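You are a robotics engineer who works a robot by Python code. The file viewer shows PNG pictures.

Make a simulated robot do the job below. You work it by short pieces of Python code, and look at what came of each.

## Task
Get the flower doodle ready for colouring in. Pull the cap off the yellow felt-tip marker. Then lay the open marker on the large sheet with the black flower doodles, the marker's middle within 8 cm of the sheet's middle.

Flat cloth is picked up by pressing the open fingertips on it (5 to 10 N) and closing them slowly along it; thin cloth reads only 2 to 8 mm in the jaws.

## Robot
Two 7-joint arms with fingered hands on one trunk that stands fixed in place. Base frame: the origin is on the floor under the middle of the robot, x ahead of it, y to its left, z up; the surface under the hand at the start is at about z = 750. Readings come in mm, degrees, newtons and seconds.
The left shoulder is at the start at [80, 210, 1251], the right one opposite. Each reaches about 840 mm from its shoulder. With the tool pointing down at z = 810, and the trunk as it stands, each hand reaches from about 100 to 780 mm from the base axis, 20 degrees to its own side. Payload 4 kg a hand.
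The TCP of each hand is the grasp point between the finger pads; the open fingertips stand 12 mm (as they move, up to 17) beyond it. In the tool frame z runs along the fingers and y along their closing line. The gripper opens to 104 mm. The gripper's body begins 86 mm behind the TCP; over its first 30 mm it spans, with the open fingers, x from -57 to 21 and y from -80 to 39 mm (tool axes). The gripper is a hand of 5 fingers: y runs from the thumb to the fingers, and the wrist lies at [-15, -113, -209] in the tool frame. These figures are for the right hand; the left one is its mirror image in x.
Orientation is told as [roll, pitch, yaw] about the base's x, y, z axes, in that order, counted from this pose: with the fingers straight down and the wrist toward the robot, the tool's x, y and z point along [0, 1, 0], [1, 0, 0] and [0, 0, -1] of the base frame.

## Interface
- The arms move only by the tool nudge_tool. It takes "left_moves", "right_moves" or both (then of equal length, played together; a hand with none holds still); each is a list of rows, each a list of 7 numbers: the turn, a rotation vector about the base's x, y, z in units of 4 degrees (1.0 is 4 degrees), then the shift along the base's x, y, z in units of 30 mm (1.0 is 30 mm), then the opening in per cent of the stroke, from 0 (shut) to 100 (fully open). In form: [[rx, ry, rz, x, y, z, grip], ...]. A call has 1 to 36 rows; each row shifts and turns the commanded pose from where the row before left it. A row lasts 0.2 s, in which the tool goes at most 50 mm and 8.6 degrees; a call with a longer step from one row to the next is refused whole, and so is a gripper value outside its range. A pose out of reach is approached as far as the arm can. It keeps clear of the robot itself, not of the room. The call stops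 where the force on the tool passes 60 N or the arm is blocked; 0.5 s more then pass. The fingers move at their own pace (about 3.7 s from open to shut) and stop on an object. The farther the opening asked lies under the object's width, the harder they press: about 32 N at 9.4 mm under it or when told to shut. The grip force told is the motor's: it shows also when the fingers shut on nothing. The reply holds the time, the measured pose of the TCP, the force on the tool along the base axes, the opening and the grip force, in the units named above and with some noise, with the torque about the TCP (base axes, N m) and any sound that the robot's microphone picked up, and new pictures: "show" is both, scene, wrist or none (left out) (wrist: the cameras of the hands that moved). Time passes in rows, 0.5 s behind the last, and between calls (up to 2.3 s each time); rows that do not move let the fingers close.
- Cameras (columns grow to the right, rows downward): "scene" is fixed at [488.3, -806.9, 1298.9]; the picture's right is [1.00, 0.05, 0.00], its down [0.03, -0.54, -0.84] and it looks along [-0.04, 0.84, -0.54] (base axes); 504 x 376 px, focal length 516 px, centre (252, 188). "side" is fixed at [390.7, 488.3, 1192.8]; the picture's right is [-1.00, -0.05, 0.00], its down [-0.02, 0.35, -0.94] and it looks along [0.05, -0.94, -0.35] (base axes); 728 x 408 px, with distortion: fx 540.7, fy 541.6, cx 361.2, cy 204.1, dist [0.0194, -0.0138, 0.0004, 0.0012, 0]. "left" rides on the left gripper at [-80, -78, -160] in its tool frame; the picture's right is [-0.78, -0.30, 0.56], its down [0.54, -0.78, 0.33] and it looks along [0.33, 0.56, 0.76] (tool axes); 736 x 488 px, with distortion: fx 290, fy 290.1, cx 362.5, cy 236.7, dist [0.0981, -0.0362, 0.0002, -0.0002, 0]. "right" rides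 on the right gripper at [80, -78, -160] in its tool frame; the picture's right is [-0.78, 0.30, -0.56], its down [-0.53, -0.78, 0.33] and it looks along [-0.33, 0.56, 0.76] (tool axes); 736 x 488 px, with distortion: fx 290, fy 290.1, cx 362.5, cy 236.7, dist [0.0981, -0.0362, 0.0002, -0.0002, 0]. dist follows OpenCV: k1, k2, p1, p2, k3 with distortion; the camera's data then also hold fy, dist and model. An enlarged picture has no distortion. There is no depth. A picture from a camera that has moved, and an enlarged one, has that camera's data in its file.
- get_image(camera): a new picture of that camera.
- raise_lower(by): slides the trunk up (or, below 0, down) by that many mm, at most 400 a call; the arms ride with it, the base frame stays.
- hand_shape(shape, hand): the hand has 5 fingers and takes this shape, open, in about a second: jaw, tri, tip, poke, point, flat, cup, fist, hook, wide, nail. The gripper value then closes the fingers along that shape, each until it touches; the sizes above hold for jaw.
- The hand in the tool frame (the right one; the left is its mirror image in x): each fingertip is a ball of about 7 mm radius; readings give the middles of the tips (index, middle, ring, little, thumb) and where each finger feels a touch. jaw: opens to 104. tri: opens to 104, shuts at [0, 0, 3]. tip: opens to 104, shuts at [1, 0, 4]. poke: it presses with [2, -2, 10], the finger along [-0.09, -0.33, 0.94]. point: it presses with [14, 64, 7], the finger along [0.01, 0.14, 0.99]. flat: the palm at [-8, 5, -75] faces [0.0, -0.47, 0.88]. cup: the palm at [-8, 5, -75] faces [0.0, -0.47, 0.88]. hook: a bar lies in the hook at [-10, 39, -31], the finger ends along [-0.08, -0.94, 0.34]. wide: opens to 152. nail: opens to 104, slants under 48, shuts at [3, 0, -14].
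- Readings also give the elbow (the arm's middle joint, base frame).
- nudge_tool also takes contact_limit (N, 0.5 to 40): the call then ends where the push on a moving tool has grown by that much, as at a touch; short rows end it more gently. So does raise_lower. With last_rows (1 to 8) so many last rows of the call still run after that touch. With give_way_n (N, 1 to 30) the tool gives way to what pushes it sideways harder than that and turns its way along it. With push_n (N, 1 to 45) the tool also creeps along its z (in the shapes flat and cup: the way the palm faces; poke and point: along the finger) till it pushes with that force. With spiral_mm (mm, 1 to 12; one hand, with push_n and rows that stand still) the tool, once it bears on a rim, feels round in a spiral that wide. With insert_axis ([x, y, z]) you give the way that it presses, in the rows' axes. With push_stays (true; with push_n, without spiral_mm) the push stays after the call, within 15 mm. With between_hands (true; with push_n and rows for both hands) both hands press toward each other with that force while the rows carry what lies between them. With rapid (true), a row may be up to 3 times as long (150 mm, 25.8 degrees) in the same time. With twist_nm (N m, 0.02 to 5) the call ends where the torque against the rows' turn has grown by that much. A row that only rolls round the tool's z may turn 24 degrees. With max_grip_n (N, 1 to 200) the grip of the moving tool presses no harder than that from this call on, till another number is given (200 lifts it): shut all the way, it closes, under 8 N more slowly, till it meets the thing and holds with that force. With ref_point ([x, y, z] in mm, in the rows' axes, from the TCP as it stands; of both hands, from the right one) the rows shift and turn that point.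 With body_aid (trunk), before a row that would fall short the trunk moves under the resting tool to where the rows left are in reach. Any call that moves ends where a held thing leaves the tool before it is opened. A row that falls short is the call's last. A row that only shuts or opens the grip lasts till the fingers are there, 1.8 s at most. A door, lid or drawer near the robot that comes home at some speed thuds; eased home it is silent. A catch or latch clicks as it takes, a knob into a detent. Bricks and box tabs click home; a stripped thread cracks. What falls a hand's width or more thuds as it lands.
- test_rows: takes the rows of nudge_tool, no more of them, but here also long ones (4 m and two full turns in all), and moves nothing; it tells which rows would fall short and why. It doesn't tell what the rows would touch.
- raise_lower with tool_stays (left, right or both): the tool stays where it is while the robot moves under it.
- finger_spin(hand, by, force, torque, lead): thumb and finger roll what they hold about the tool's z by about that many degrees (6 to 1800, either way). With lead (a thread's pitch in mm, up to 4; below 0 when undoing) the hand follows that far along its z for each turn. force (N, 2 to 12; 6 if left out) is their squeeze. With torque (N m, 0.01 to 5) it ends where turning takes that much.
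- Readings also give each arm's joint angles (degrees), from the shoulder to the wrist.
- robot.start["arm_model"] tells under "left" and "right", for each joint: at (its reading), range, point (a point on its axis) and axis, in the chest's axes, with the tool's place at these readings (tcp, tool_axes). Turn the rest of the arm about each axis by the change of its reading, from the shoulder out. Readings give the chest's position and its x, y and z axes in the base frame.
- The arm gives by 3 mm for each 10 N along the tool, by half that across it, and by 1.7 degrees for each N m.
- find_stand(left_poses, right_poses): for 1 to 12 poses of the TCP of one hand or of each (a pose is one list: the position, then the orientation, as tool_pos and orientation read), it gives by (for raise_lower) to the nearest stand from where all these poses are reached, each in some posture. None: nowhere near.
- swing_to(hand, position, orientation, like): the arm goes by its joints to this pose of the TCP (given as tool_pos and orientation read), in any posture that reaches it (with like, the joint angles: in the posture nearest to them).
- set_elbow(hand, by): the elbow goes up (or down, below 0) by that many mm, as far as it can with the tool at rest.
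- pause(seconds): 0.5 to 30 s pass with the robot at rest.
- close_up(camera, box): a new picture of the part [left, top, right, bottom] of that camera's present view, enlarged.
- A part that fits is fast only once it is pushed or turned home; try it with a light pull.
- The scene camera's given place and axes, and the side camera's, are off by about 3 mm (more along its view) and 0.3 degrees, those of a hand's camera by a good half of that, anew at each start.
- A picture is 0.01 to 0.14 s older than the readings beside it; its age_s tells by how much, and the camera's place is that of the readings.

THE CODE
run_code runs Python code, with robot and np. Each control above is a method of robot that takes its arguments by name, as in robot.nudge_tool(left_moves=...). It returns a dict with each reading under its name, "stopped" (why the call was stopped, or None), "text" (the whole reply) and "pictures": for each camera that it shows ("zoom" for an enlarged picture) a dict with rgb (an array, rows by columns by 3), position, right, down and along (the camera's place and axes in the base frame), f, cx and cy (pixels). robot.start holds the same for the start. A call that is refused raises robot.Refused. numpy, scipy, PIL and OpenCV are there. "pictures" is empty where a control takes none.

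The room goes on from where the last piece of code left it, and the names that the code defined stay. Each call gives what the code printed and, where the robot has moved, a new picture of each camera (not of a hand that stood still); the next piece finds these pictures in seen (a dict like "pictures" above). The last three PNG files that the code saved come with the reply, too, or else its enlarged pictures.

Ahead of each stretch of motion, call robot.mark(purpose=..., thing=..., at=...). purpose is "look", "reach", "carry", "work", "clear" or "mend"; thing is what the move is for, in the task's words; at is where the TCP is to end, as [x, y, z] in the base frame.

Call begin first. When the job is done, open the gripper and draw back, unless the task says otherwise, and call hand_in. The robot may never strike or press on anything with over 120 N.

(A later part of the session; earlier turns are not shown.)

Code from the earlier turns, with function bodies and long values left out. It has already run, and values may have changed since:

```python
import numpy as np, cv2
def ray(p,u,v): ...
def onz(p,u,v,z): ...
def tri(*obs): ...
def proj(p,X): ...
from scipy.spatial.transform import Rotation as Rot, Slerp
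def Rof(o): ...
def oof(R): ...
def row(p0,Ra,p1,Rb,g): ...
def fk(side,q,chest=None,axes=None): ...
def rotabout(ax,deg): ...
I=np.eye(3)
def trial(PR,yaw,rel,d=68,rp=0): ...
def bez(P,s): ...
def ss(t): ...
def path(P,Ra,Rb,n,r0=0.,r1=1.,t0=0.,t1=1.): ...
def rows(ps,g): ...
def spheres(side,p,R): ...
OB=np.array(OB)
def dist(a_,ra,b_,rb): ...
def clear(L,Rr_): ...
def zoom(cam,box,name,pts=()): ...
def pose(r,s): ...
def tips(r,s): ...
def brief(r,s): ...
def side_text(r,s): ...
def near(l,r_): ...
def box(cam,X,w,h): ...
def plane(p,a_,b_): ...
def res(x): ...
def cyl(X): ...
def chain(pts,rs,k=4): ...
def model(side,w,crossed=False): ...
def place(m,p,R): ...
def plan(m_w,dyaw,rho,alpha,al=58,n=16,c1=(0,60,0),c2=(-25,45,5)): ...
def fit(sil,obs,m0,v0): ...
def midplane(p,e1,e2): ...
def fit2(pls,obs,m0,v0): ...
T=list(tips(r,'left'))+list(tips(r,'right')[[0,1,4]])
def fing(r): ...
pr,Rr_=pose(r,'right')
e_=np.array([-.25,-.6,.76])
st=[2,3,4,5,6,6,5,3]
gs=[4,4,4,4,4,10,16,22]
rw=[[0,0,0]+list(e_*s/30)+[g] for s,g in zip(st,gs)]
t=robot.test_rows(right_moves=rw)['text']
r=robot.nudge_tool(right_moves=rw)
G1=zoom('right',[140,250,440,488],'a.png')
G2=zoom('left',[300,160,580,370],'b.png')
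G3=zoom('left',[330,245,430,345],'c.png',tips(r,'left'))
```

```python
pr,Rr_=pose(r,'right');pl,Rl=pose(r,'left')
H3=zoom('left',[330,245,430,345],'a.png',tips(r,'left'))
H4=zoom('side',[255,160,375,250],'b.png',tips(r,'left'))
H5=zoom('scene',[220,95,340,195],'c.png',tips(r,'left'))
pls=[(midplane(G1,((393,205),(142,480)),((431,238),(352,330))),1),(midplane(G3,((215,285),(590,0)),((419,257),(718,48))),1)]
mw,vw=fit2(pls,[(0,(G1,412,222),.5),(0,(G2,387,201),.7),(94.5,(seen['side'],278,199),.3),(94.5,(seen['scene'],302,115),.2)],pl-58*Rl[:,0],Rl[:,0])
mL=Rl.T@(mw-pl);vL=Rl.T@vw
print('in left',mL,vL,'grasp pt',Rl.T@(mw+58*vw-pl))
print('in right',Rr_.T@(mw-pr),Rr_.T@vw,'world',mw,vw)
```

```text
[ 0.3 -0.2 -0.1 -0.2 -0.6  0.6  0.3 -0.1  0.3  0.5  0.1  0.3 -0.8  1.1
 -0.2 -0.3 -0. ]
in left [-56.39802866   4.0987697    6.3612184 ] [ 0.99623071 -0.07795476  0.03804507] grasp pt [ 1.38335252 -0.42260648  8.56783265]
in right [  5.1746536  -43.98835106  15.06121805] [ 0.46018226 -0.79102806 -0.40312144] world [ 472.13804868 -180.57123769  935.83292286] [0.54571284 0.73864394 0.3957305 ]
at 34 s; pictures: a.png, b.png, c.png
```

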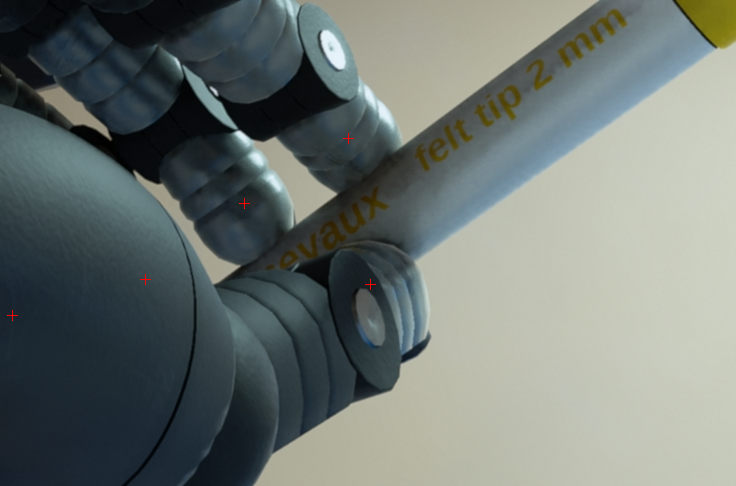

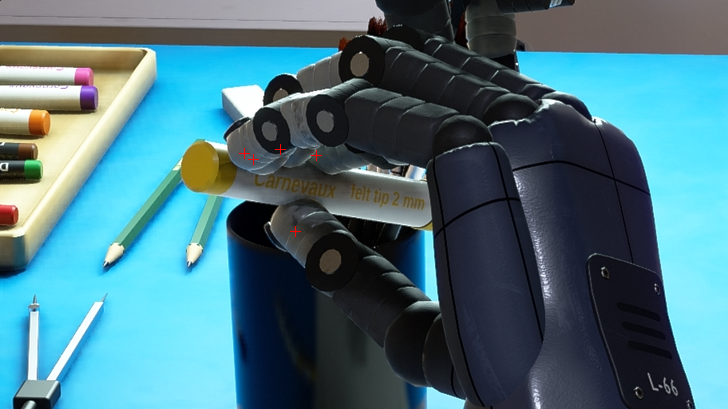

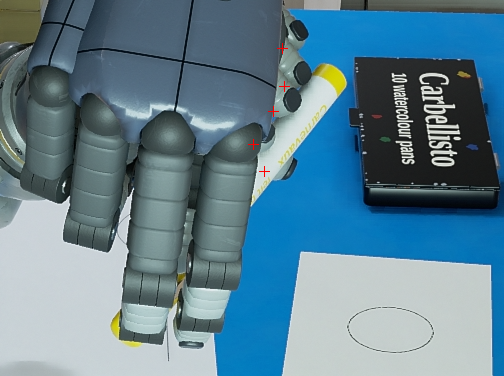

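```python
MKL=np.array([list(mL+vL*s)+[8 if s<0 else 7] for s in np.linspace(-41,90,28)])
def align(a_,b_):
    ax=np.cross(a_,b_);return Rot.from_rotvec(ax/np.linalg.norm(ax)*np.arctan2(np.linalg.norm(ax),a_@b_)).as_matrix()
def plan2(m_w,rel,n=17,yaw=-45):
    RR=Rof([0,0,yaw]);u=RR[:,0]
    RL=rotabout(u,-rel)@RR@align(vL,np.array([1.,0,0]));PL=np.array(m_w)-RL@mL
    PR=np.array(m_w)-22*u;pre=PR+[0,0,38]
    A_=path([pr,pr+[5,-10,-5],pre+[0,-10,40],pre],Rr_,RR,n,r1=.85);B_=path([pl,pl+[15,5,-70],PL],Rl,RL,n,t1=.9,r1=.9)
    print('hand-hand',[round(dist(*place(model('left',8),*B_[i]),*place(model('right',34),*A_[i]))) for i in range(n+1)],'final',round(dist(*place(model('left',30),PL,RL),*place(model('right',36),PR,RR))))
    print('right-marker',[round(dist(*place(model('right',27 if i<6 else 36),*A_[i]),*place(MKL,*B_[i]))) for i in range(n+1)])
    a_,ra=place(model('left',30),PL,RL);print('left lowest',(a_[:,2]-ra).min().round(),'PL',PL.round(),'wrist',(PL+RL@[15,-113,-209]).round())
    print('obst',min(round(dist(*place(model('right',36),*x),OB[:,:3],OB[:,3])) for x in A_),round(dist(*place(model('left',30),PL+55*u,RL),OB[:,:3],OB[:,3])))
    print('max turn',max(np.linalg.norm(x[:3])*4 for x in rows(A_,0)+rows(B_,0)))
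    print(robot.test_rows(left_moves=rows(B_,0)+[[0]*7,row(PL,I,PL+55*u,I,0)],right_moves=rows(A_,32)+[row(pre,I,PR,I,32),[0]*6+[32]])['text'].split('\nleft fingertips')[0])
    return A_,B_,PR,RR
A_,B_,PR,RR=plan2([520,-170,790],52)
```

```text
hand-hand [28, 28, 30, 31, 33, 34, 34, 34, 34, 36, 38, 40, 42, 44, 45, 45, 44, 44] final 38
right-marker [5, 7, 10, 15, 20, 25, 27, 30, 31, 31, 32, 32, 32, 32, 32, 31, 28, 27]
left lowest 767.0 PL [ 555. -126.  795.] wrist [401.  51. 836.]
obst 78 81
max turn 4.9720823895041955
every row is in reach
at 34 s; pictures: scene, side
```

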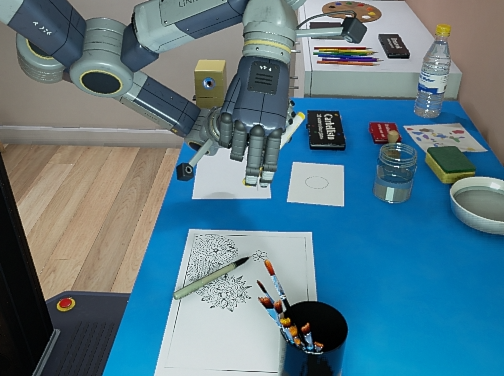

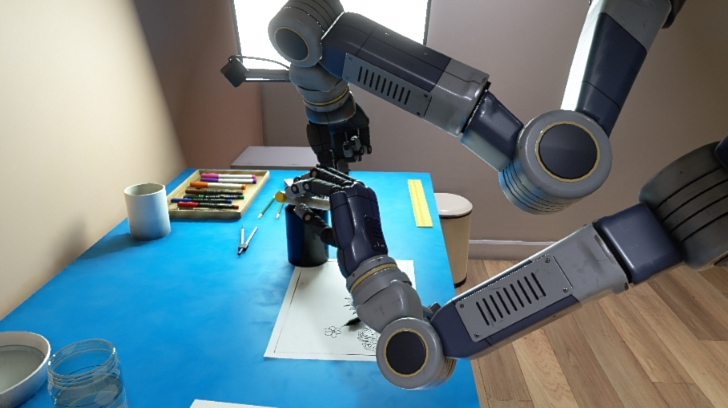

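```python
A_,B_,PR,RR=plan2([520,-170,798],50,n=16)
robot.mark(purpose='mend',thing='cap of the yellow felt-tip marker',at=[float(x) for x in PR])
r=robot.nudge_tool(left_moves=rows(B_,0),right_moves=rows(A_,[22]*6+[32]*10),max_grip_n=7)
print(r['text'])
pr,Rr_=pose(r,'right');pl,Rl=pose(r,'left')
M=[pl+Rl@(mL+s*vL) for s in (-48,0,58,94.5)]
G1=zoom('right',[130,170,400,350],'a.png',M)
G2=zoom('left',[300,160,580,370],'b.png',M)
G3=zoom('scene',box('scene',M[1],140,105),'c.png',M)
```

```text
hand-hand [28, 28, 30, 32, 33, 34, 34, 34, 35, 37, 39, 41, 43, 44, 45, 44, 43] final 38
right-marker [5, 7, 11, 16, 22, 27, 29, 31, 33, 33, 33, 33, 33, 32, 31, 28, 27]
left lowest 776.0 PL [ 555. -126.  804.] wrist [402.  50. 853.]
obst 79 81
max turn 5.279110156477431
every row is in reach
clock: 37.0
left_tool_pos: [555.4, -126.6, 805.3]
left_orientation: [7.9, -49.8, -52.3]
left_contact_force: [-0.2, 0.0, 0.0]
left_torque: [0.0, 0.0, -0.01]
left_gripper_width: 1.8
left_grip_force: 7.3
left_shape: jaw
left_fingertips: [[-5.9, 10.0, 5.3], [11.2, 11.0, 3.9], [27.1, 7.9, 0.4], [42.9, 6.6, -12.4], [-0.1, -11.6, 4.0]]
left_touch: [[-6.2, 6.2, 6.0], [11.1, 5.7, 7.0], -, -, [0.2, -6.6, 6.1]]
left_joint angles: [-62.5, 34.1, 85.3, 46.4, 76.4, -49.5, -136.9]
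left_elbow: [140.8, 54.7, 1000.3]
right_tool_pos: [503.1, -187.3, 836.5]
right_orientation: [0.1, 0.0, -45.2]
right_contact_force: [0.0, -0.3, 1.5]
right_torque: [-0.01, 0.02, -0.01]
right_gripper_width: 32.9
right_grip_force: 0.0
right_shape: tri
right_fingertips: [[8.4, 24.1, 4.1], [-8.3, 24.0, 3.6], [-24.8, -7.2, -55.1], [-35.3, -7.2, -62.0], [0.0, -24.8, 2.9]]
right_joint angles: [-60.5, 23.6, 59.7, 89.1, -46.4, -74.0, 45.4]
right_elbow: [121.5, -104.1, 975.5]
left joints allow a turn about the tool's z of: [170.0, -60.0]
right joints allow a turn about the tool's z of: [20.0, -230.0]
trunk travel left (down, up): [-626.0, 214.0]
chest position: [2.8, -0.7, 1252.2]
chest axes: [[1.0, 0.0, -0.0021], [0.0, 1.0, 0.0004], [0.0021, -0.0004, 1.0]]
at 37 s; pictures: scene, right, left, side, a.png, b.png, c.png
```

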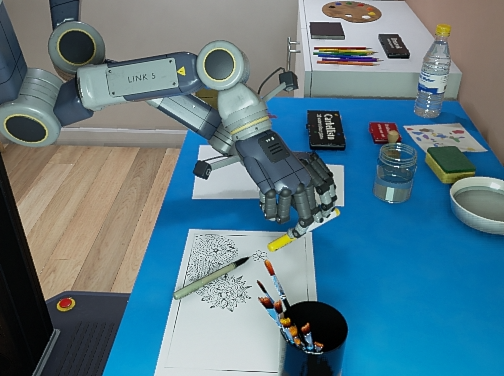

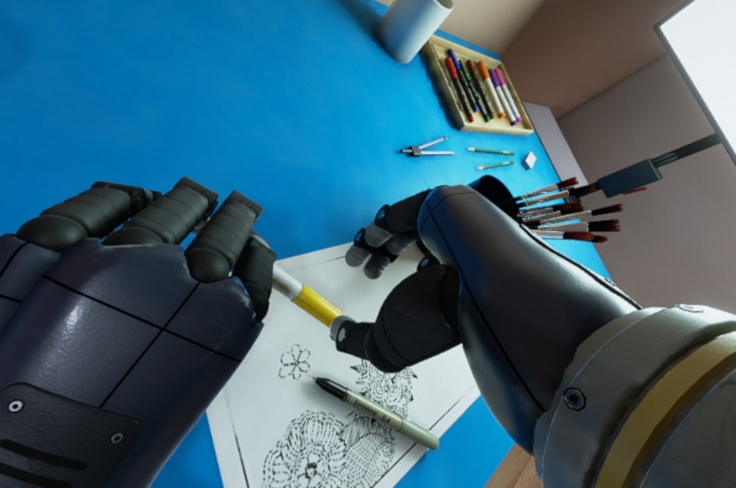

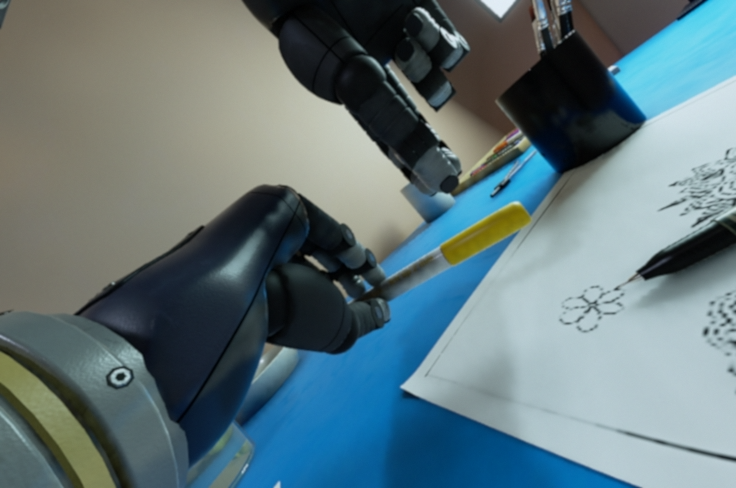

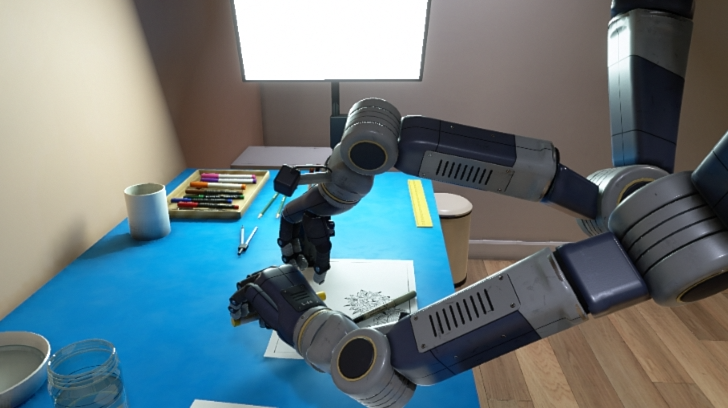

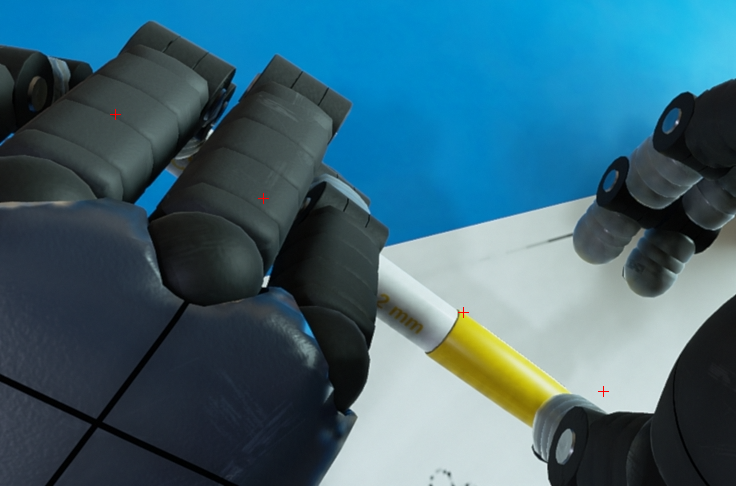

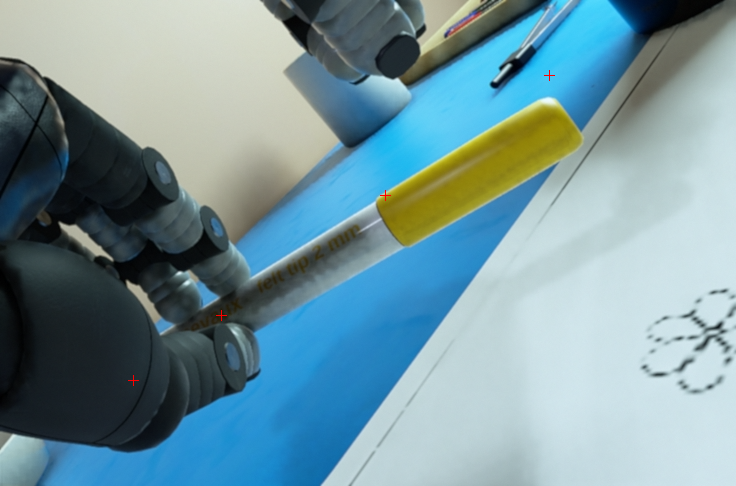

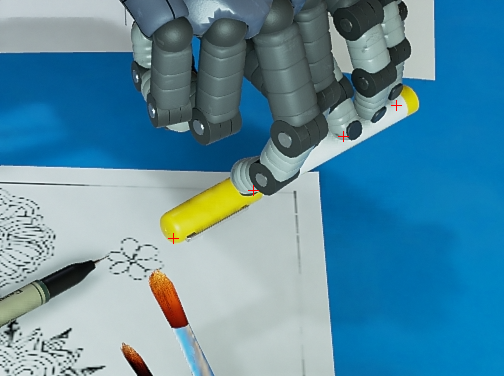

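```python
pls=[(midplane(G1,((380,254),(459,313)),((377,318),(427,352))),1),(midplane(G1,((459,312),(570,393)),((426,353),(531,427))),1),(midplane(G2,((377,198),(540,99)),((404,247),(578,151))),1),(midplane(G2,((376,202),(252,278)),((402,247),(256,331))),1)]
mw,vw=fit2(pls,[(0,(G1,443,333),.7),(0,(G2,390,223),.7),(-46,(G2,568,119),.3),(94.5,(G3,415,97),.15)],M[1],Rl@vL)
mL=Rl.T@(mw-pl);vL=Rl.T@vw
print('in left',mL,vL,'grasp pt',Rl.T@(mw+58*vw-pl))
print('in right',Rr_.T@(mw-pr),Rr_.T@vw,'world',mw,vw)
hz=np.cross(vw,[0,0,1]);hz/=np.linalg.norm(hz);dn=np.cross(vw,hz)
print(hz,dn)
C_=[mw-22*vw+10*(np.cos(np.radians(a_))*hz+np.sin(np.radians(a_))*dn) for a_ in (0,20,40,60)]
H1=zoom('scene',box('scene',mw-22*vw,64,48),'a.png')
H2=zoom('right',box('right',mw-22*vw,90,60),'b.png')
H3=zoom('left',box('left',mw-22*vw,120,80),'c.png')
print([proj(H1,c_)-proj(H1,mw-22*vw) for c_ in C_])
```

```text
[ 0.1 -0.1  0.1  0.   0.1  0.5  0.2  0.5 -0.3  0.4 -0.2  0.1 -0.1  0.4
  0.   0.1 -0.1  0.5 -0.5 -0.6 -0. ]
in left [-54.82037644  -3.63591052   5.06363811] [0.99712449 0.03196837 0.06870792] grasp pt [ 3.01284389 -1.78174514  9.04869733]
in right [25.72051432 -5.6605582  42.12276443] [ 0.99354073  0.09142676 -0.06721573] world [ 517.4140398  -165.10810353  794.42219047] [0.76932554 0.6351253  0.06894969]
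[ 0.63664042 -0.7711608   0.        ] [ 0.05317129  0.04389616 -0.99762014]
[array([32.29260302, 25.86633708]), array([30.66056471, 37.34680556]), array([25.33436231, 44.23860232]), array([16.99828664, 45.75386642])]
at 37 s; pictures: a.png, b.png, c.png
```

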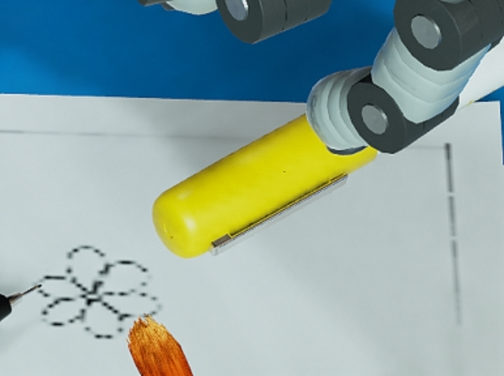

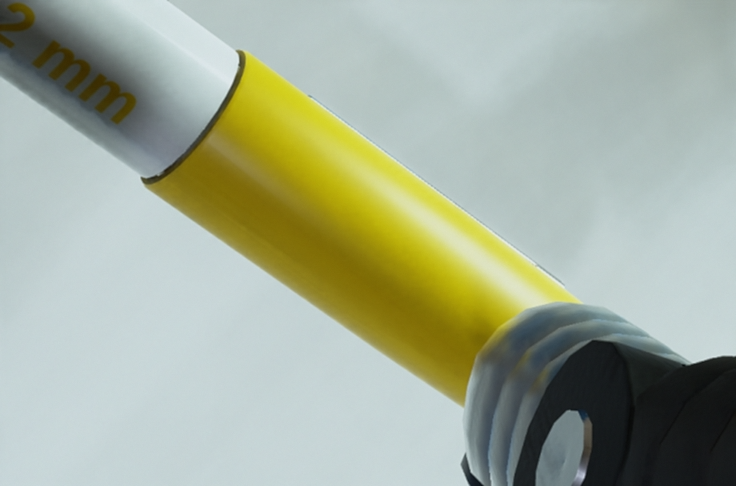

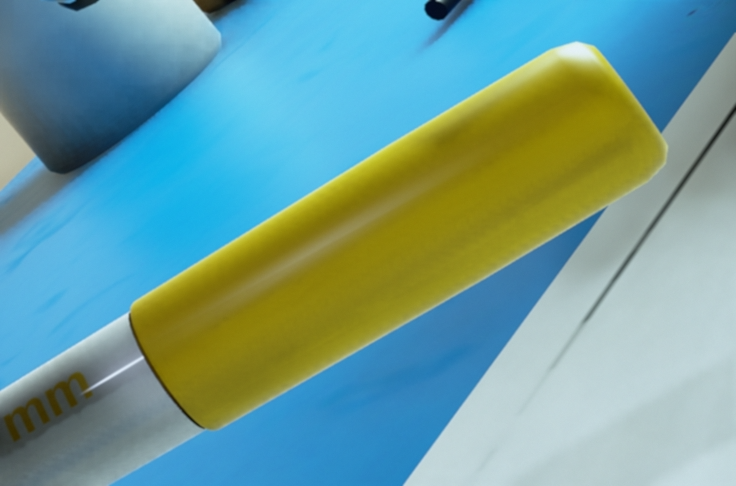

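```python
for roll in (20,25,30,35):
  for tilt in (0,6,10):
    uh=np.array([vw[0],vw[1],0]);uh/=np.linalg.norm(uh)
    RL2=rotabout(vw,roll)@Rl;PL2=mw-RL2@mL
    RR2=np.array([vw,hz,dn]).T;RR2=RR2@rotabout([0,1,0],tilt)
    PR2=mw-22*vw
    print(roll,tilt,round(dist(*place(model('left',8),PL2,RL2),*place(model('right',34),PR2,RR2))),'wrist along',((PR2+RR2@[-15,-113,-209]-mw)@vw).round(),oof(RR2).round())
```

```text
20 0 14 wrist along -37.0 [  4.   0. -50.]
20 6 23 wrist along -59.0 [ 10.   0. -50.]
20 10 24 wrist along -73.0 [ 14.   0. -50.]
25 0 1 wrist along -37.0 [  4.   0. -50.]
25 6 7 wrist along -59.0 [ 10.   0. -50.]
25 10 8 wrist along -73.0 [ 14.   0. -50.]
30 0 -13 wrist along -37.0 [  4.   0. -50.]
30 6 -9 wrist along -59.0 [ 10.   0. -50.]
30 10 -7 wrist along -73.0 [ 14.   0. -50.]
35 0 -28 wrist along -37.0 [  4.   0. -50.]
35 6 -25 wrist along -59.0 [ 10.   0. -50.]
35 10 -22 wrist along -73.0 [ 14.   0. -50.]
at 37 s; pictures: none, as the robot has not moved
```

```python
RL2=rotabout(vw,21)@Rl;PL2=mw-RL2@mL
RR2=np.array([vw,hz,dn]).T@rotabout([0,1,0],4);PR2=mw-21*vw
n=9
A_=path([pr,PR2-28*RR2[:,2],PR2-15*RR2[:,2],PR2],Rr_,RR2,n,r1=.6);B_=path([pl,PL2],Rl,RL2,n,t1=.8,r1=.8)
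print([round(dist(*place(model('left',8),*B_[i]),*place(model('right',34),*A_[i]))) for i in range(n+1)])
t=robot.test_rows(left_moves=rows(B_,0),right_moves=rows(A_,32))['text'];print(t);assert t.startswith('every row')
robot.mark(purpose='mend',thing='cap of the yellow felt-tip marker',at=[float(x) for x in PR2])
r=robot.nudge_tool(left_moves=rows(B_,0),right_moves=rows(A_,32))
print(r['text'])
pr,Rr_=pose(r,'right');pl,Rl=pose(r,'left')
M=[pl+Rl@(mL+s*vL) for s in (-48,0,58,94.5)]
print('pred in right',Rr_.T@(M[1]-pr),Rr_.T@Rl@vL)
G1=zoom('right',[250,220,430,340],'a.png',M)
G2=zoom('left',[370,160,560,310],'b.png',M)
G3=zoom('scene',box('scene',M[1],100,75),'c.png',M)
```

```text
[44, 43, 42, 42, 41, 42, 31, 22, 18, 17]
every row is in reach
left fingertips at the last pose, as now bent (base frame): [[561.0, -139.0, 806.0], [574.0, -128.0, 809.0], [582.0, -114.0, 813.0], [588.0, -99.0, 824.0], [553.0, -120.0, 797.0]]
right fingertips at the last pose, as now bent (base frame): [[524.0, -190.0, 791.0], [511.0, -200.0, 788.0], [472.0, -192.0, 844.0], [463.0, -199.0, 850.0], [486.0, -158.0, 790.0]]
clock: 39.1
left_tool_pos: [557.4, -128.1, 805.1]
left_orientation: [7.5, -28.8, -50.5]
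left_contact_force: [0.2, 0.1, 0.1]
left_torque: [0.02, -0.04, -0.01]
left_gripper_width: 2.9
left_grip_force: 7.2
left_shape: jaw
left_fingertips: [[-7.1, 10.1, 5.5], [11.2, 11.0, 3.9], [27.1, 7.9, 0.4], [42.9, 6.6, -12.4], [0.6, -10.8, 3.8]]
left_touch: [[-6.2, 7.0, 6.2], [10.9, 5.9, 6.9], -, -, [-0.4, -6.2, 5.4]]
left_joint angles: [-68.4, 37.4, 78.7, 59.7, 34.4, -36.2, -94.1]
left_elbow: [126.5, 39.2, 1012.4]
right_tool_pos: [501.1, -177.1, 793.5]
right_orientation: [7.8, -0.1, -50.1]
right_contact_force: [0.7, -0.7, 0.1]
right_torque: [0.01, 0.01, 0.0]
right_gripper_width: 32.9
right_grip_force: 0.1
right_shape: tri
right_fingertips: [[8.4, 24.1, 4.1], [-8.3, 24.0, 3.6], [-24.8, -7.2, -55.1], [-35.3, -7.2, -62.0], [0.0, -24.8, 2.9]]
right_joint angles: [-67.2, 17.4, 64.2, 85.7, -42.9, -66.2, 60.9]
right_elbow: [92.9, -129.7, 959.5]
left joints allow a turn about the tool's z of: [110.0, -50.0]
right joints allow a turn about the tool's z of: [20.0, -220.0]
trunk travel left (down, up): [-626.0, 214.0]
chest position: [2.6, -0.8, 1251.7]
chest axes: [[1.0, 0.0, -0.002], [0.0, 1.0, 0.0005], [0.002, -0.0005, 1.0]]
pred in right [20.60941634  0.82576472  3.65362463] [0.99778751 0.00521658 0.06627868]
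at 39 s; pictures: scene, right, left, side, a.png, b.png, c.png
```

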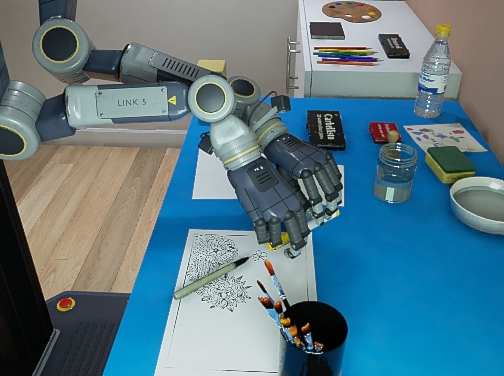

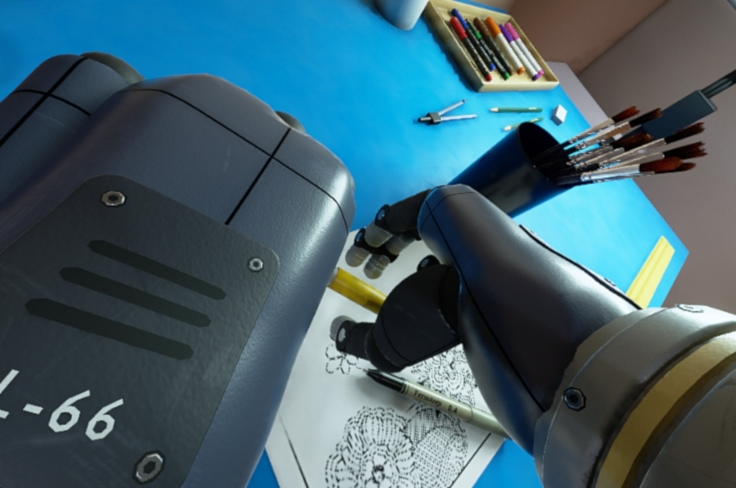

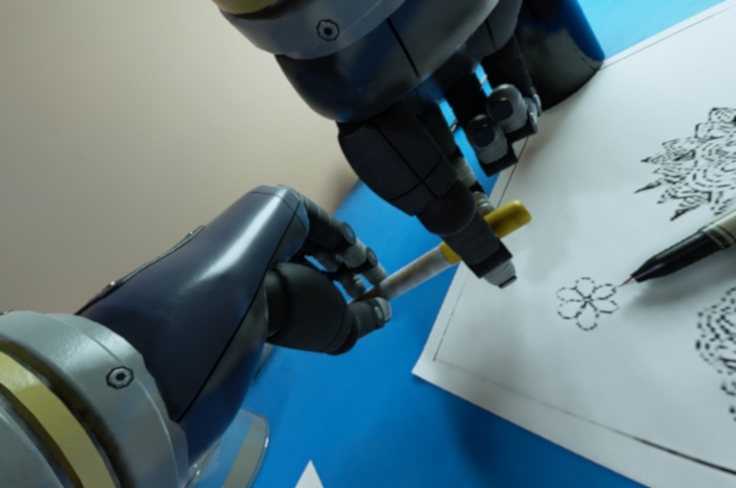

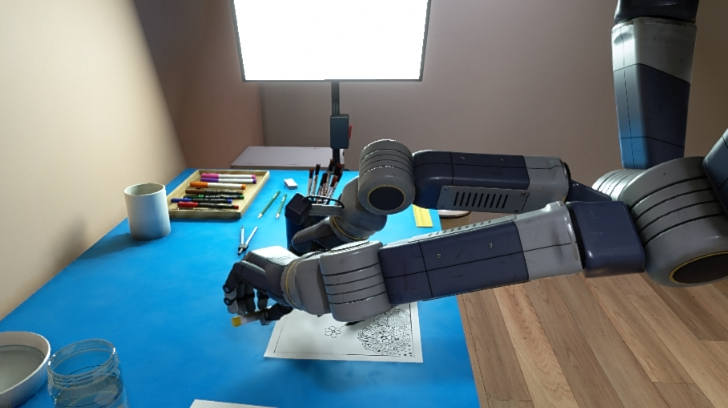

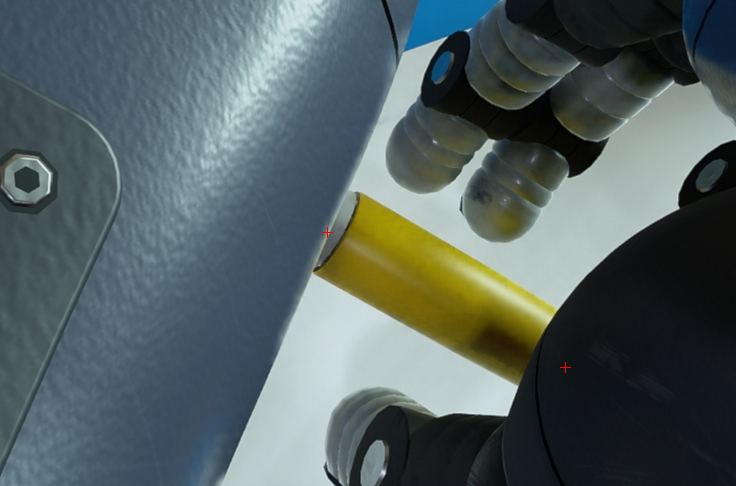

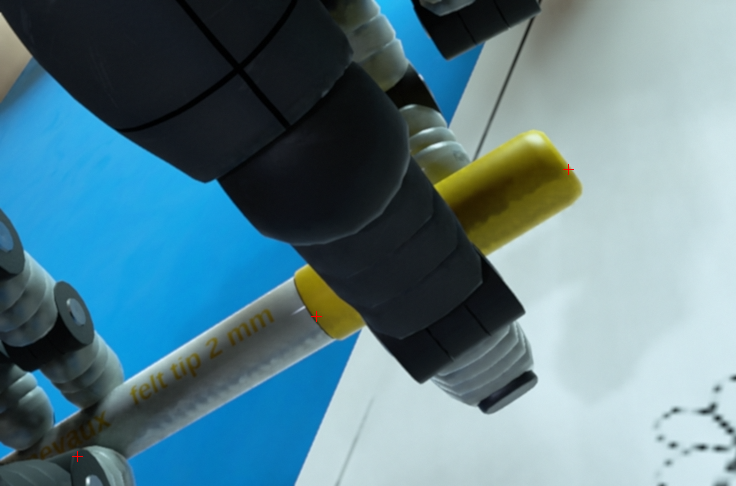

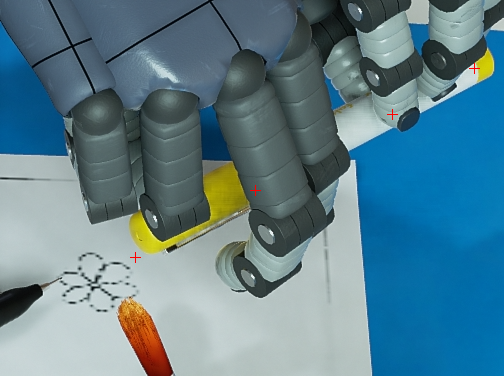

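```python
pls=[(midplane(G1,((358,191),(556,310)),((315,272),(517,385))),1),(midplane(G2,((296,270),(520,134)),((339,340),(572,204))),1),(midplane(G2,((294,277),(124,381)),((333,339),(130,457))),1)]
m2,v2=fit2(pls,[(0,(G1,336.5,231.5),.7),(0,(G2,316,306),.7),(-46,(G2,563,163),.3)],M[1],Rl@vL)
print('in right',Rr_.T@(m2-pr),Rr_.T@v2,'in left',Rl.T@(m2-pl),Rl.T@v2)
T=list(tips(r,'right')[[0,1,4]])+list(tips(r,'left')[[0,1,4]])+[m2,m2-48*v2,m2+94.5*v2]
H1=zoom('right',[310,240,400,300],'a.png',T)
H2=zoom('left',[370,160,560,310],'b.png',T)
H3=zoom('scene',box('scene',M[1]+[10,0,0],100,75),'c.png',T)
```

```text
[-0.1  0.   0.1  0.1 -0.   0.1  0.2 -0.1  0.1 -0.1  0.  -0.1  0.   0.2
 -0.2 -0. ]
in right [19.70117374  0.87261954  1.54003396] [0.996635   0.01828642 0.0799017 ] in left [-55.77440454  -2.64114173   3.22118568] [0.99553396 0.03687124 0.08690593]
at 39 s; pictures: a.png, b.png, c.png
```

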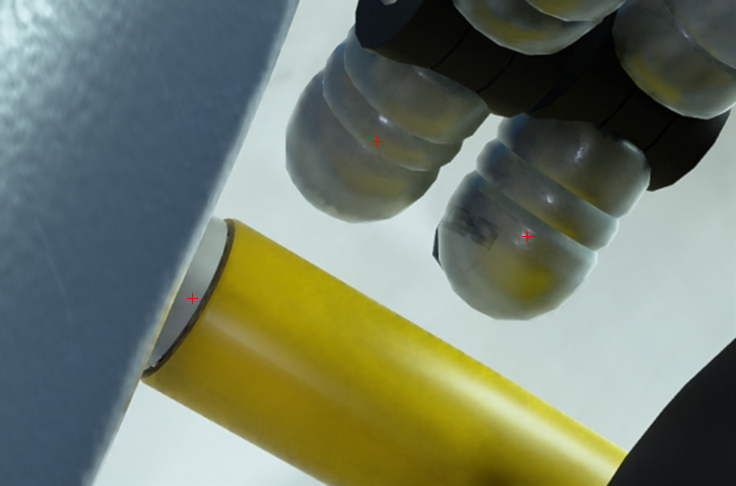

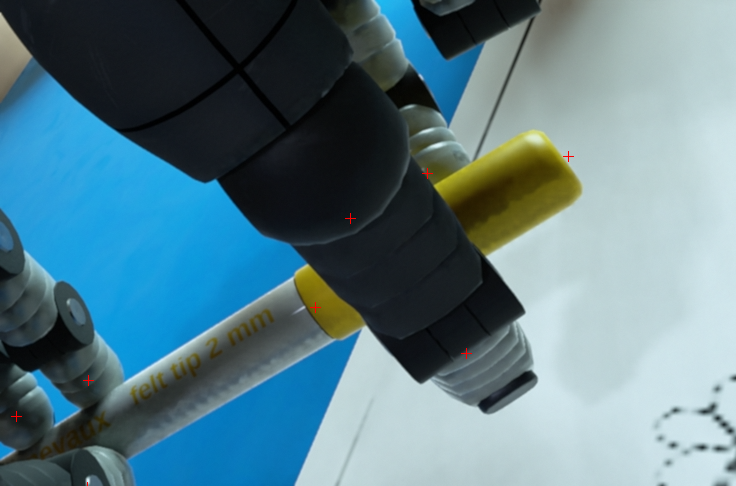

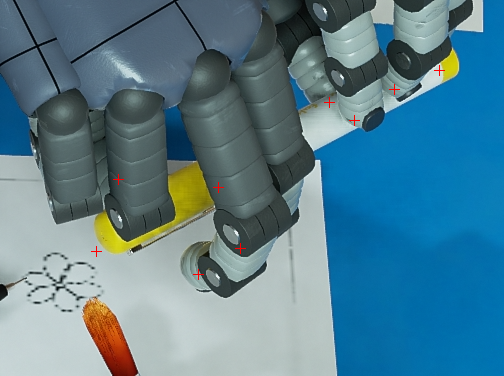

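```python
r=robot.nudge_tool(right_moves=[[0]*7,[0]*7],max_grip_n=8)
fing(r)
pr,Rr_=pose(r,'right');pl,Rl=pose(r,'left')
G1=zoom('right',[250,220,430,340],'a.png')
G2=zoom('left',[330,160,560,340],'b.png')
G3=zoom('scene',box('scene',M[1]+[10,0,0],100,75),'c.png')
```

```text
left [[-6.6, 10.8, 5.0], [11.2, 11.0, 3.9], [27.1, 7.9, 0.4], [42.9, 6.6, -12.4], [0.0, -10.8, 2.9]] [[-6.6, 6.3, 6.7], [10.6, 5.7, 6.6], None, None, [-1.7, -5.8, 5.4]] gf 7.0 w 2.9 F [0.8, 0.7, 0.3] [0.15, 0.02, 0.08] T [0.01, 0.02, 0.0]
right [[9.9, 12.4, 4.5], [-9.1, 11.3, 2.7], [-26.1, -6.6, -60.7], [-36.1, -7.6, -67.3], [-0.7, -11.8, 2.0]] [[8.9, 6.9, 2.7], [-7.6, 6.2, 0.5], None, None, [0.4, -7.6, -2.1]] gf 8.2 w 11.5 F [-0.3, -0.4, 0.0] [-0.04, -0.09, -0.13] T [-0.01, -0.04, -0.06]
stopped None
at 41 s; pictures: scene, right, side, a.png, b.png, c.png
```

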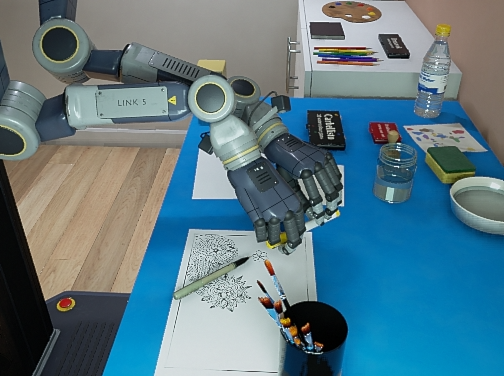

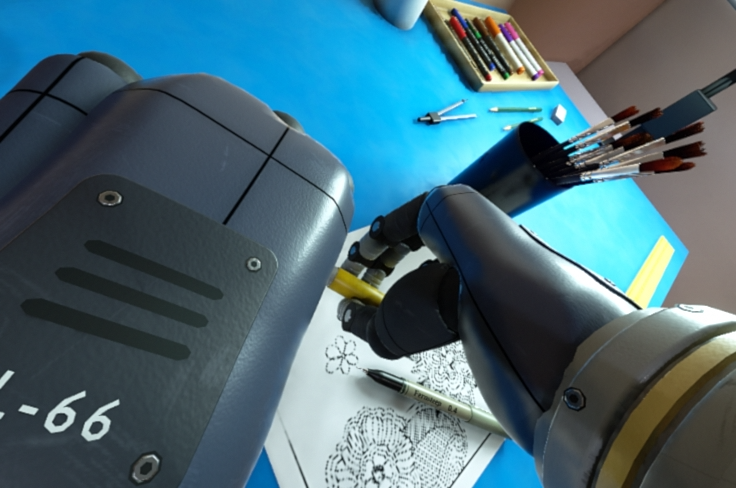

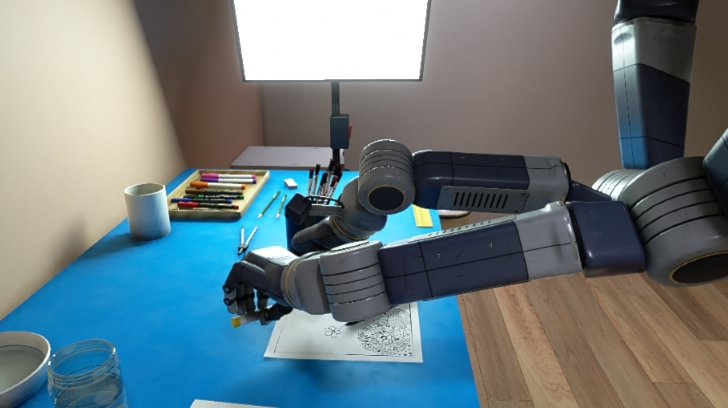

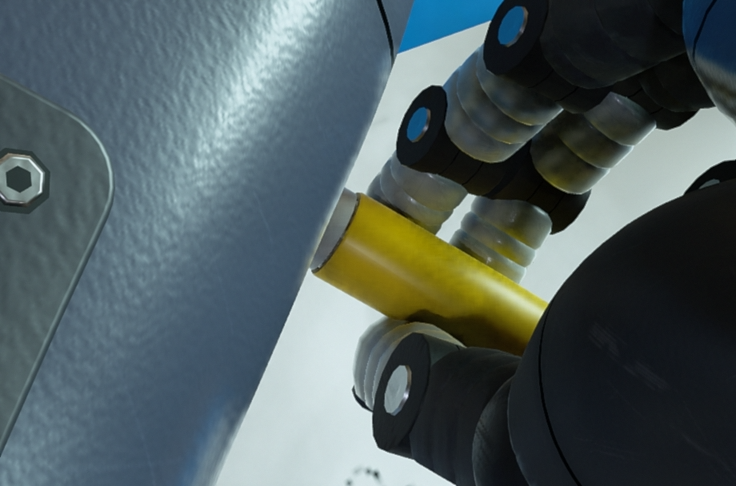

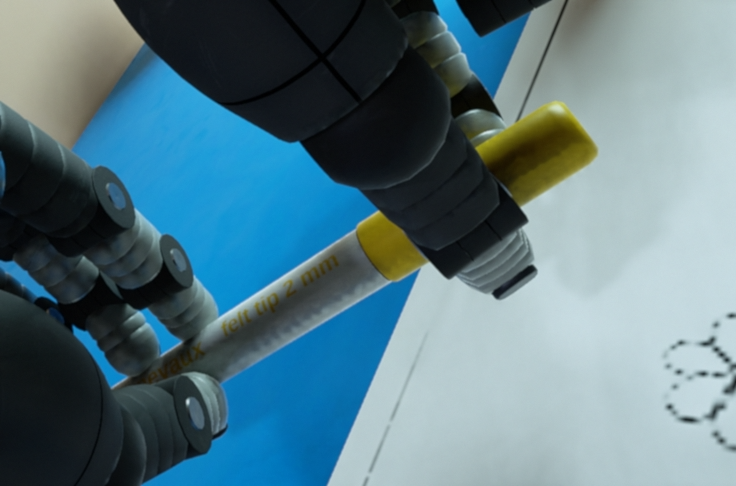

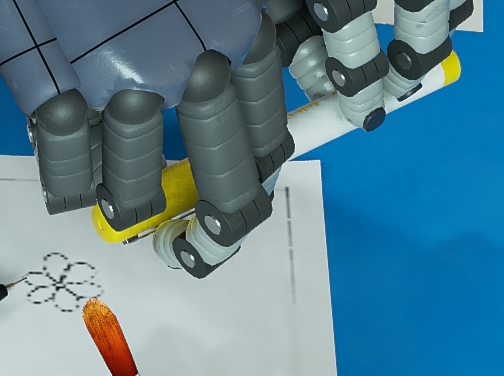

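```python
vL2=Rl.T@v2
RL3=Rl@align(np.array([1.,0,0]),vL2)
PL3=m2+53*v2-0.5*RL3[:,2]
print(Rl.T@(PL3-pl),round(dist(*place(model('left',32),PL3,RL3),*place(model('right',12),pr,Rr_))))
rw=[[0]*6+[22]]+rows(path([pl,PL3],Rl,RL3,4),30)
t=robot.test_rows(left_moves=rw)['text'];print(t);assert t.startswith('every row')
robot.mark(purpose='mend',thing='yellow felt-tip marker',at=[float(x) for x in PL3])
r=robot.nudge_tool(left_moves=rw)
fing(r)
pr,Rr_=pose(r,'right');pl,Rl=pose(r,'left');print(pl,PL3)
M=[pl+Rl@np.array([s,0,0.5]) for s in (-53,-25,0,25,41.5)]
G1=zoom('right',[250,220,430,340],'a.png',M)
G2=zoom('left',[330,160,560,340],'b.png',M)
G3=zoom('scene',box('scene',m2+[10,0,0],100,75),'c.png',M)
```

```text
[-3.1693201  -0.66781583  7.19102456] 24
every row is in reach
left fingertips at the last pose, as now bent (base frame): [[560.0, -145.0, 799.0], [574.0, -133.0, 801.0], [583.0, -120.0, 804.0], [591.0, -104.0, 815.0], [553.0, -124.0, 791.0]]
left [[-5.5, 22.8, 3.4], [10.5, 22.7, 2.8], [26.8, 22.9, -0.5], [42.5, 24.8, -12.1], [-0.7, -22.7, 2.7]] None gf 0.1 w 32.0 F [0.3, 0.3, -0.2] None T [-0.03, 0.03, -0.04]
right [[9.2, 10.9, 3.4], [-9.1, 11.3, 2.7], [-24.6, -5.6, -65.3], [-36.8, -5.4, -70.1], [-0.6, -12.2, 2.8]] [[8.5, 6.5, 5.3], [-7.7, 6.4, -0.3], None, None, [0.3, -7.1, 0.5]] gf 8.0 w 10.0 F [-0.2, -0.1, 0.8] None T [-0.03, 0.01, 0.0]
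stopped None
[ 558.1 -130.6  798.2] [ 557.8311983  -131.74480258  798.06282456]
at 43 s; pictures: scene, left, side, a.png, b.png, c.png
```

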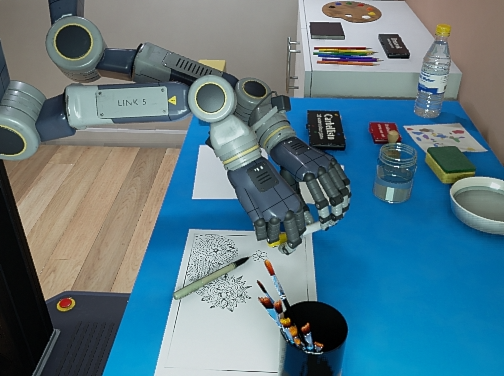

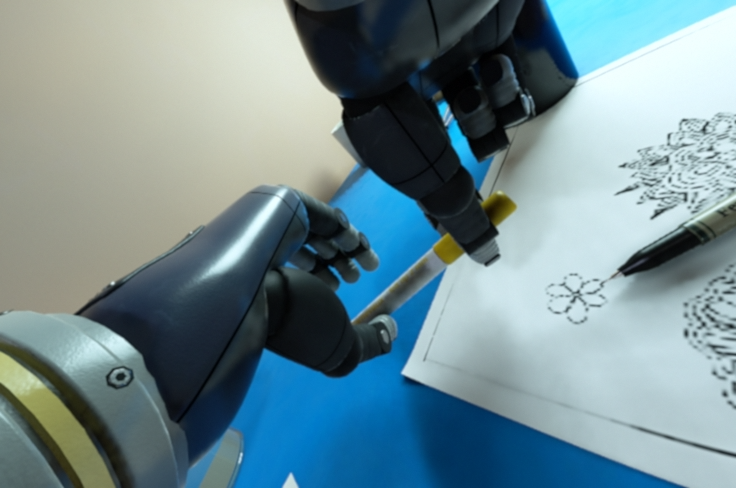

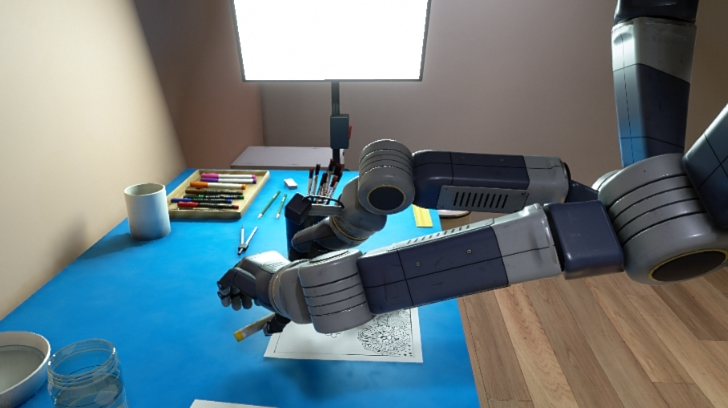

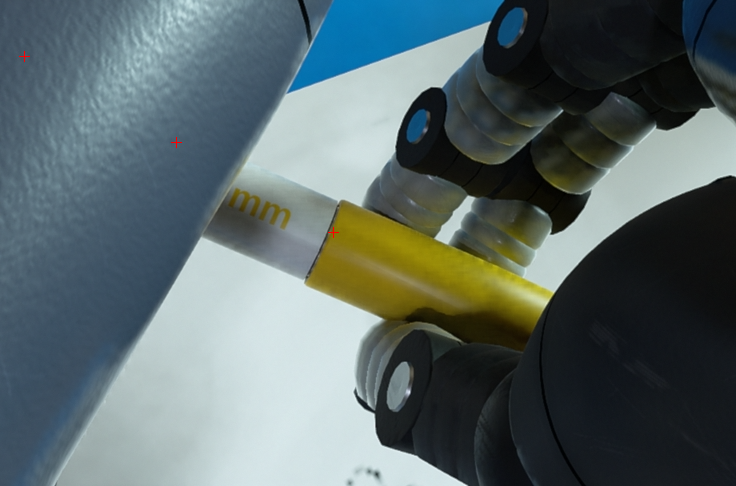

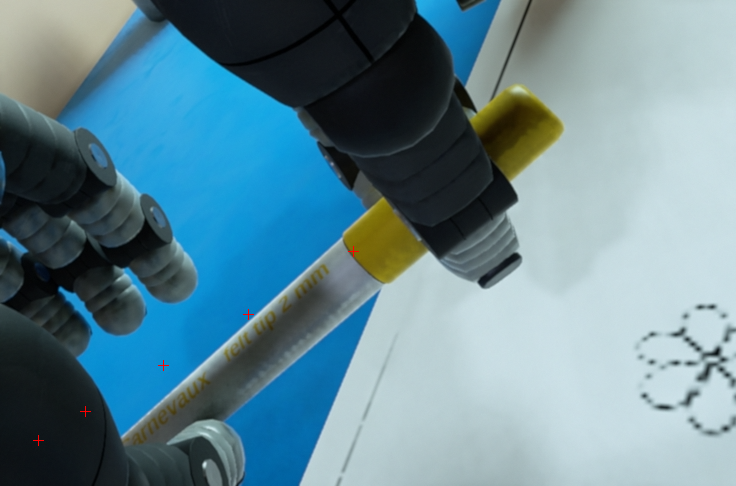

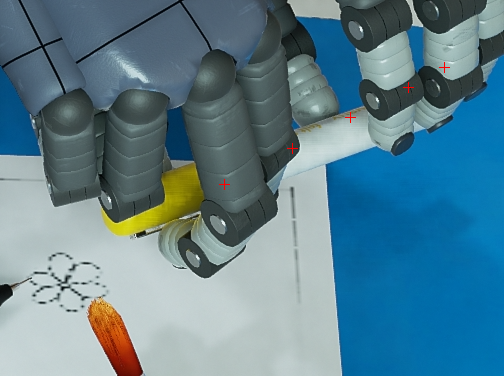

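```python
H4=zoom('side',[205,280,305,355],'a.png',M)
H2=zoom('left',[330,160,560,340],'b.png',M)
pls=[(midplane(G1,((341,200),(551,291)),((305,283),(385,318))),1),(midplane(G1,((246,166),(339,203)),((205,236),(306,279))),1),(midplane(G2,((343,239),(122,438)),((382,285),(222,421))),1)]
m3,v3=fit2(pls,[(0,(G1,323,241.5),.7),(0,(G2,364,259),.7),(-46,(G2,540,104),.3),(94.5,(seen['side'],237,337),.2)],m2,v2)
print('in right',Rr_.T@(m3-pr),Rr_.T@v3,'in left',Rl.T@(m3-pl),Rl.T@v3,'grasp',Rl.T@(m3+53*v3-pl));print('world',m3,v3,'tail',m3+94.5*v3)
```

```text
[ 0.   0.7 -0.1 -0.6  0.   0.2  0.4 -0.3  0.2 -0.1 -0.1 -0.1 -0.3  0.
 -0.2 -0.8  0.1 -0.6 -0. ]
in right [19.72646215 -0.29308245  4.29990402] [ 0.96277022 -0.02457188  0.26920203] in left [-53.70494404  -1.97532124   2.70825776] [ 0.98094238 -0.12411484  0.14949098] grasp [-1.7149979  -8.55340779 10.63127976]
world [ 516.35490192 -163.96649092  791.91655837] [ 0.7441891   0.65395856 -0.1360911 ] tail [ 586.68077214 -102.1674074   779.05594973]
at 43 s; pictures: a.png, b.png
```

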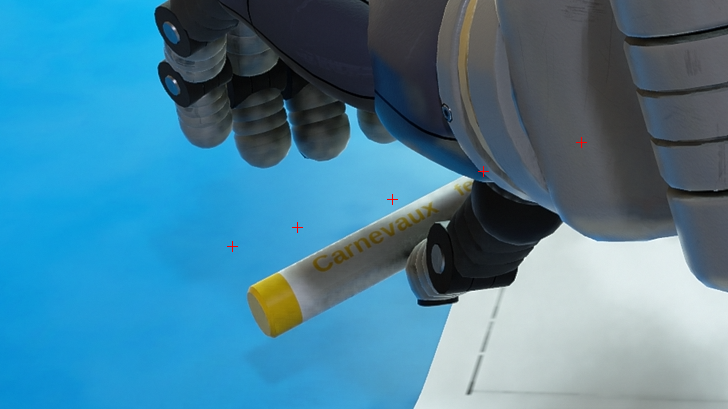

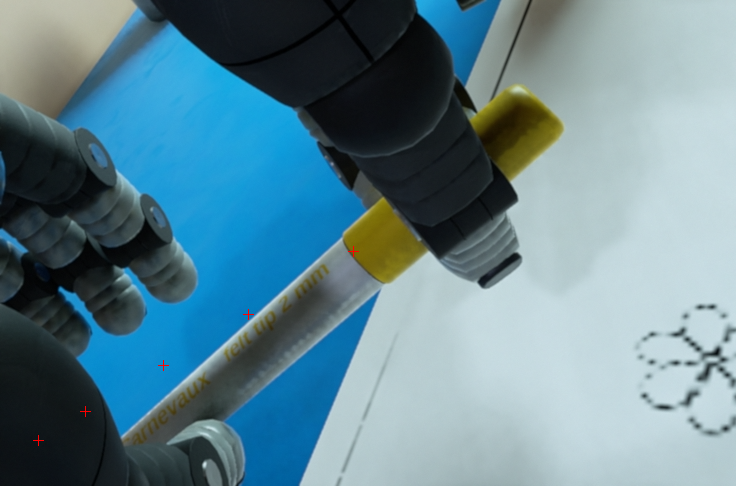

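```python
RL3=Rl@align(np.array([1.,0,0]),Rl.T@v3)
PL3=m3+53*v3+0.0*RL3[:,2]
a_,ra=place(model('left',32),PL3,RL3)
print(Rl.T@(PL3-pl),round(dist(a_,ra,*place(model('right',12),pr,Rr_))),(a_[:,2]-ra).min())
rw=rows(path([pl,PL3],Rl,RL3,5),30)
t=robot.test_rows(left_moves=rw)['text'];print(t);assert t.startswith('every row')
robot.mark(purpose='mend',thing='yellow felt-tip marker',at=[float(x) for x in PL3])
r=robot.nudge_tool(left_moves=rw)
fing(r)
pr,Rr_=pose(r,'right');pl,Rl=pose(r,'left');print(pl,PL3,r['left_joint angles'],r['left_elbow'])
M=[pl+Rl@np.array([s,0,0.]) for s in (-53,-25,0,25,41.5)]
G1=zoom('right',[250,220,430,340],'a.png',M)
G2=zoom('left',[330,160,560,340],'b.png',M)
G4=zoom('side',[205,280,305,355],'c.png',M+list(tips(r,'left')))
```

```text
[-1.7149979  -8.55340779 10.63127976] 29 763.0301815250324
every row is in reach
left fingertips at the last pose, as now bent (base frame): [[567.0, -150.0, 794.0], [579.0, -139.0, 791.0], [590.0, -126.0, 793.0], [601.0, -112.0, 802.0], [542.0, -117.0, 772.0]]
left [[-5.5, 22.8, 3.4], [10.5, 22.7, 2.8], [26.8, 22.9, -0.5], [42.5, 24.8, -12.1], [-0.7, -22.7, 2.7]] None gf 0.1 w 32.1 F [0.7, 0.2, 0.6] None T [0.01, 0.02, -0.02]
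right [[9.2, 10.9, 3.4], [-9.1, 11.3, 2.7], [-24.6, -5.6, -65.3], [-36.8, -5.4, -70.1], [-0.6, -12.2, 2.8]] [[8.7, 5.5, 4.2], [-8.2, 6.7, 0.3], None, None, [0.6, -7.0, 0.3]] gf 8.3 w 10.0 F [-0.2, 1.0, 0.8] None T [0.01, 0.02, 0.01]
stopped None
[ 555.9 -130.9  784.5] [ 555.79692437 -129.30668746  784.70373024] [-57.1, 39.5, 77.9, 49.8, 36.0, -45.3, -91.2] [164.4, 39.7, 1015.6]
at 45 s; pictures: scene, left, side, a.png, b.png, c.png
```

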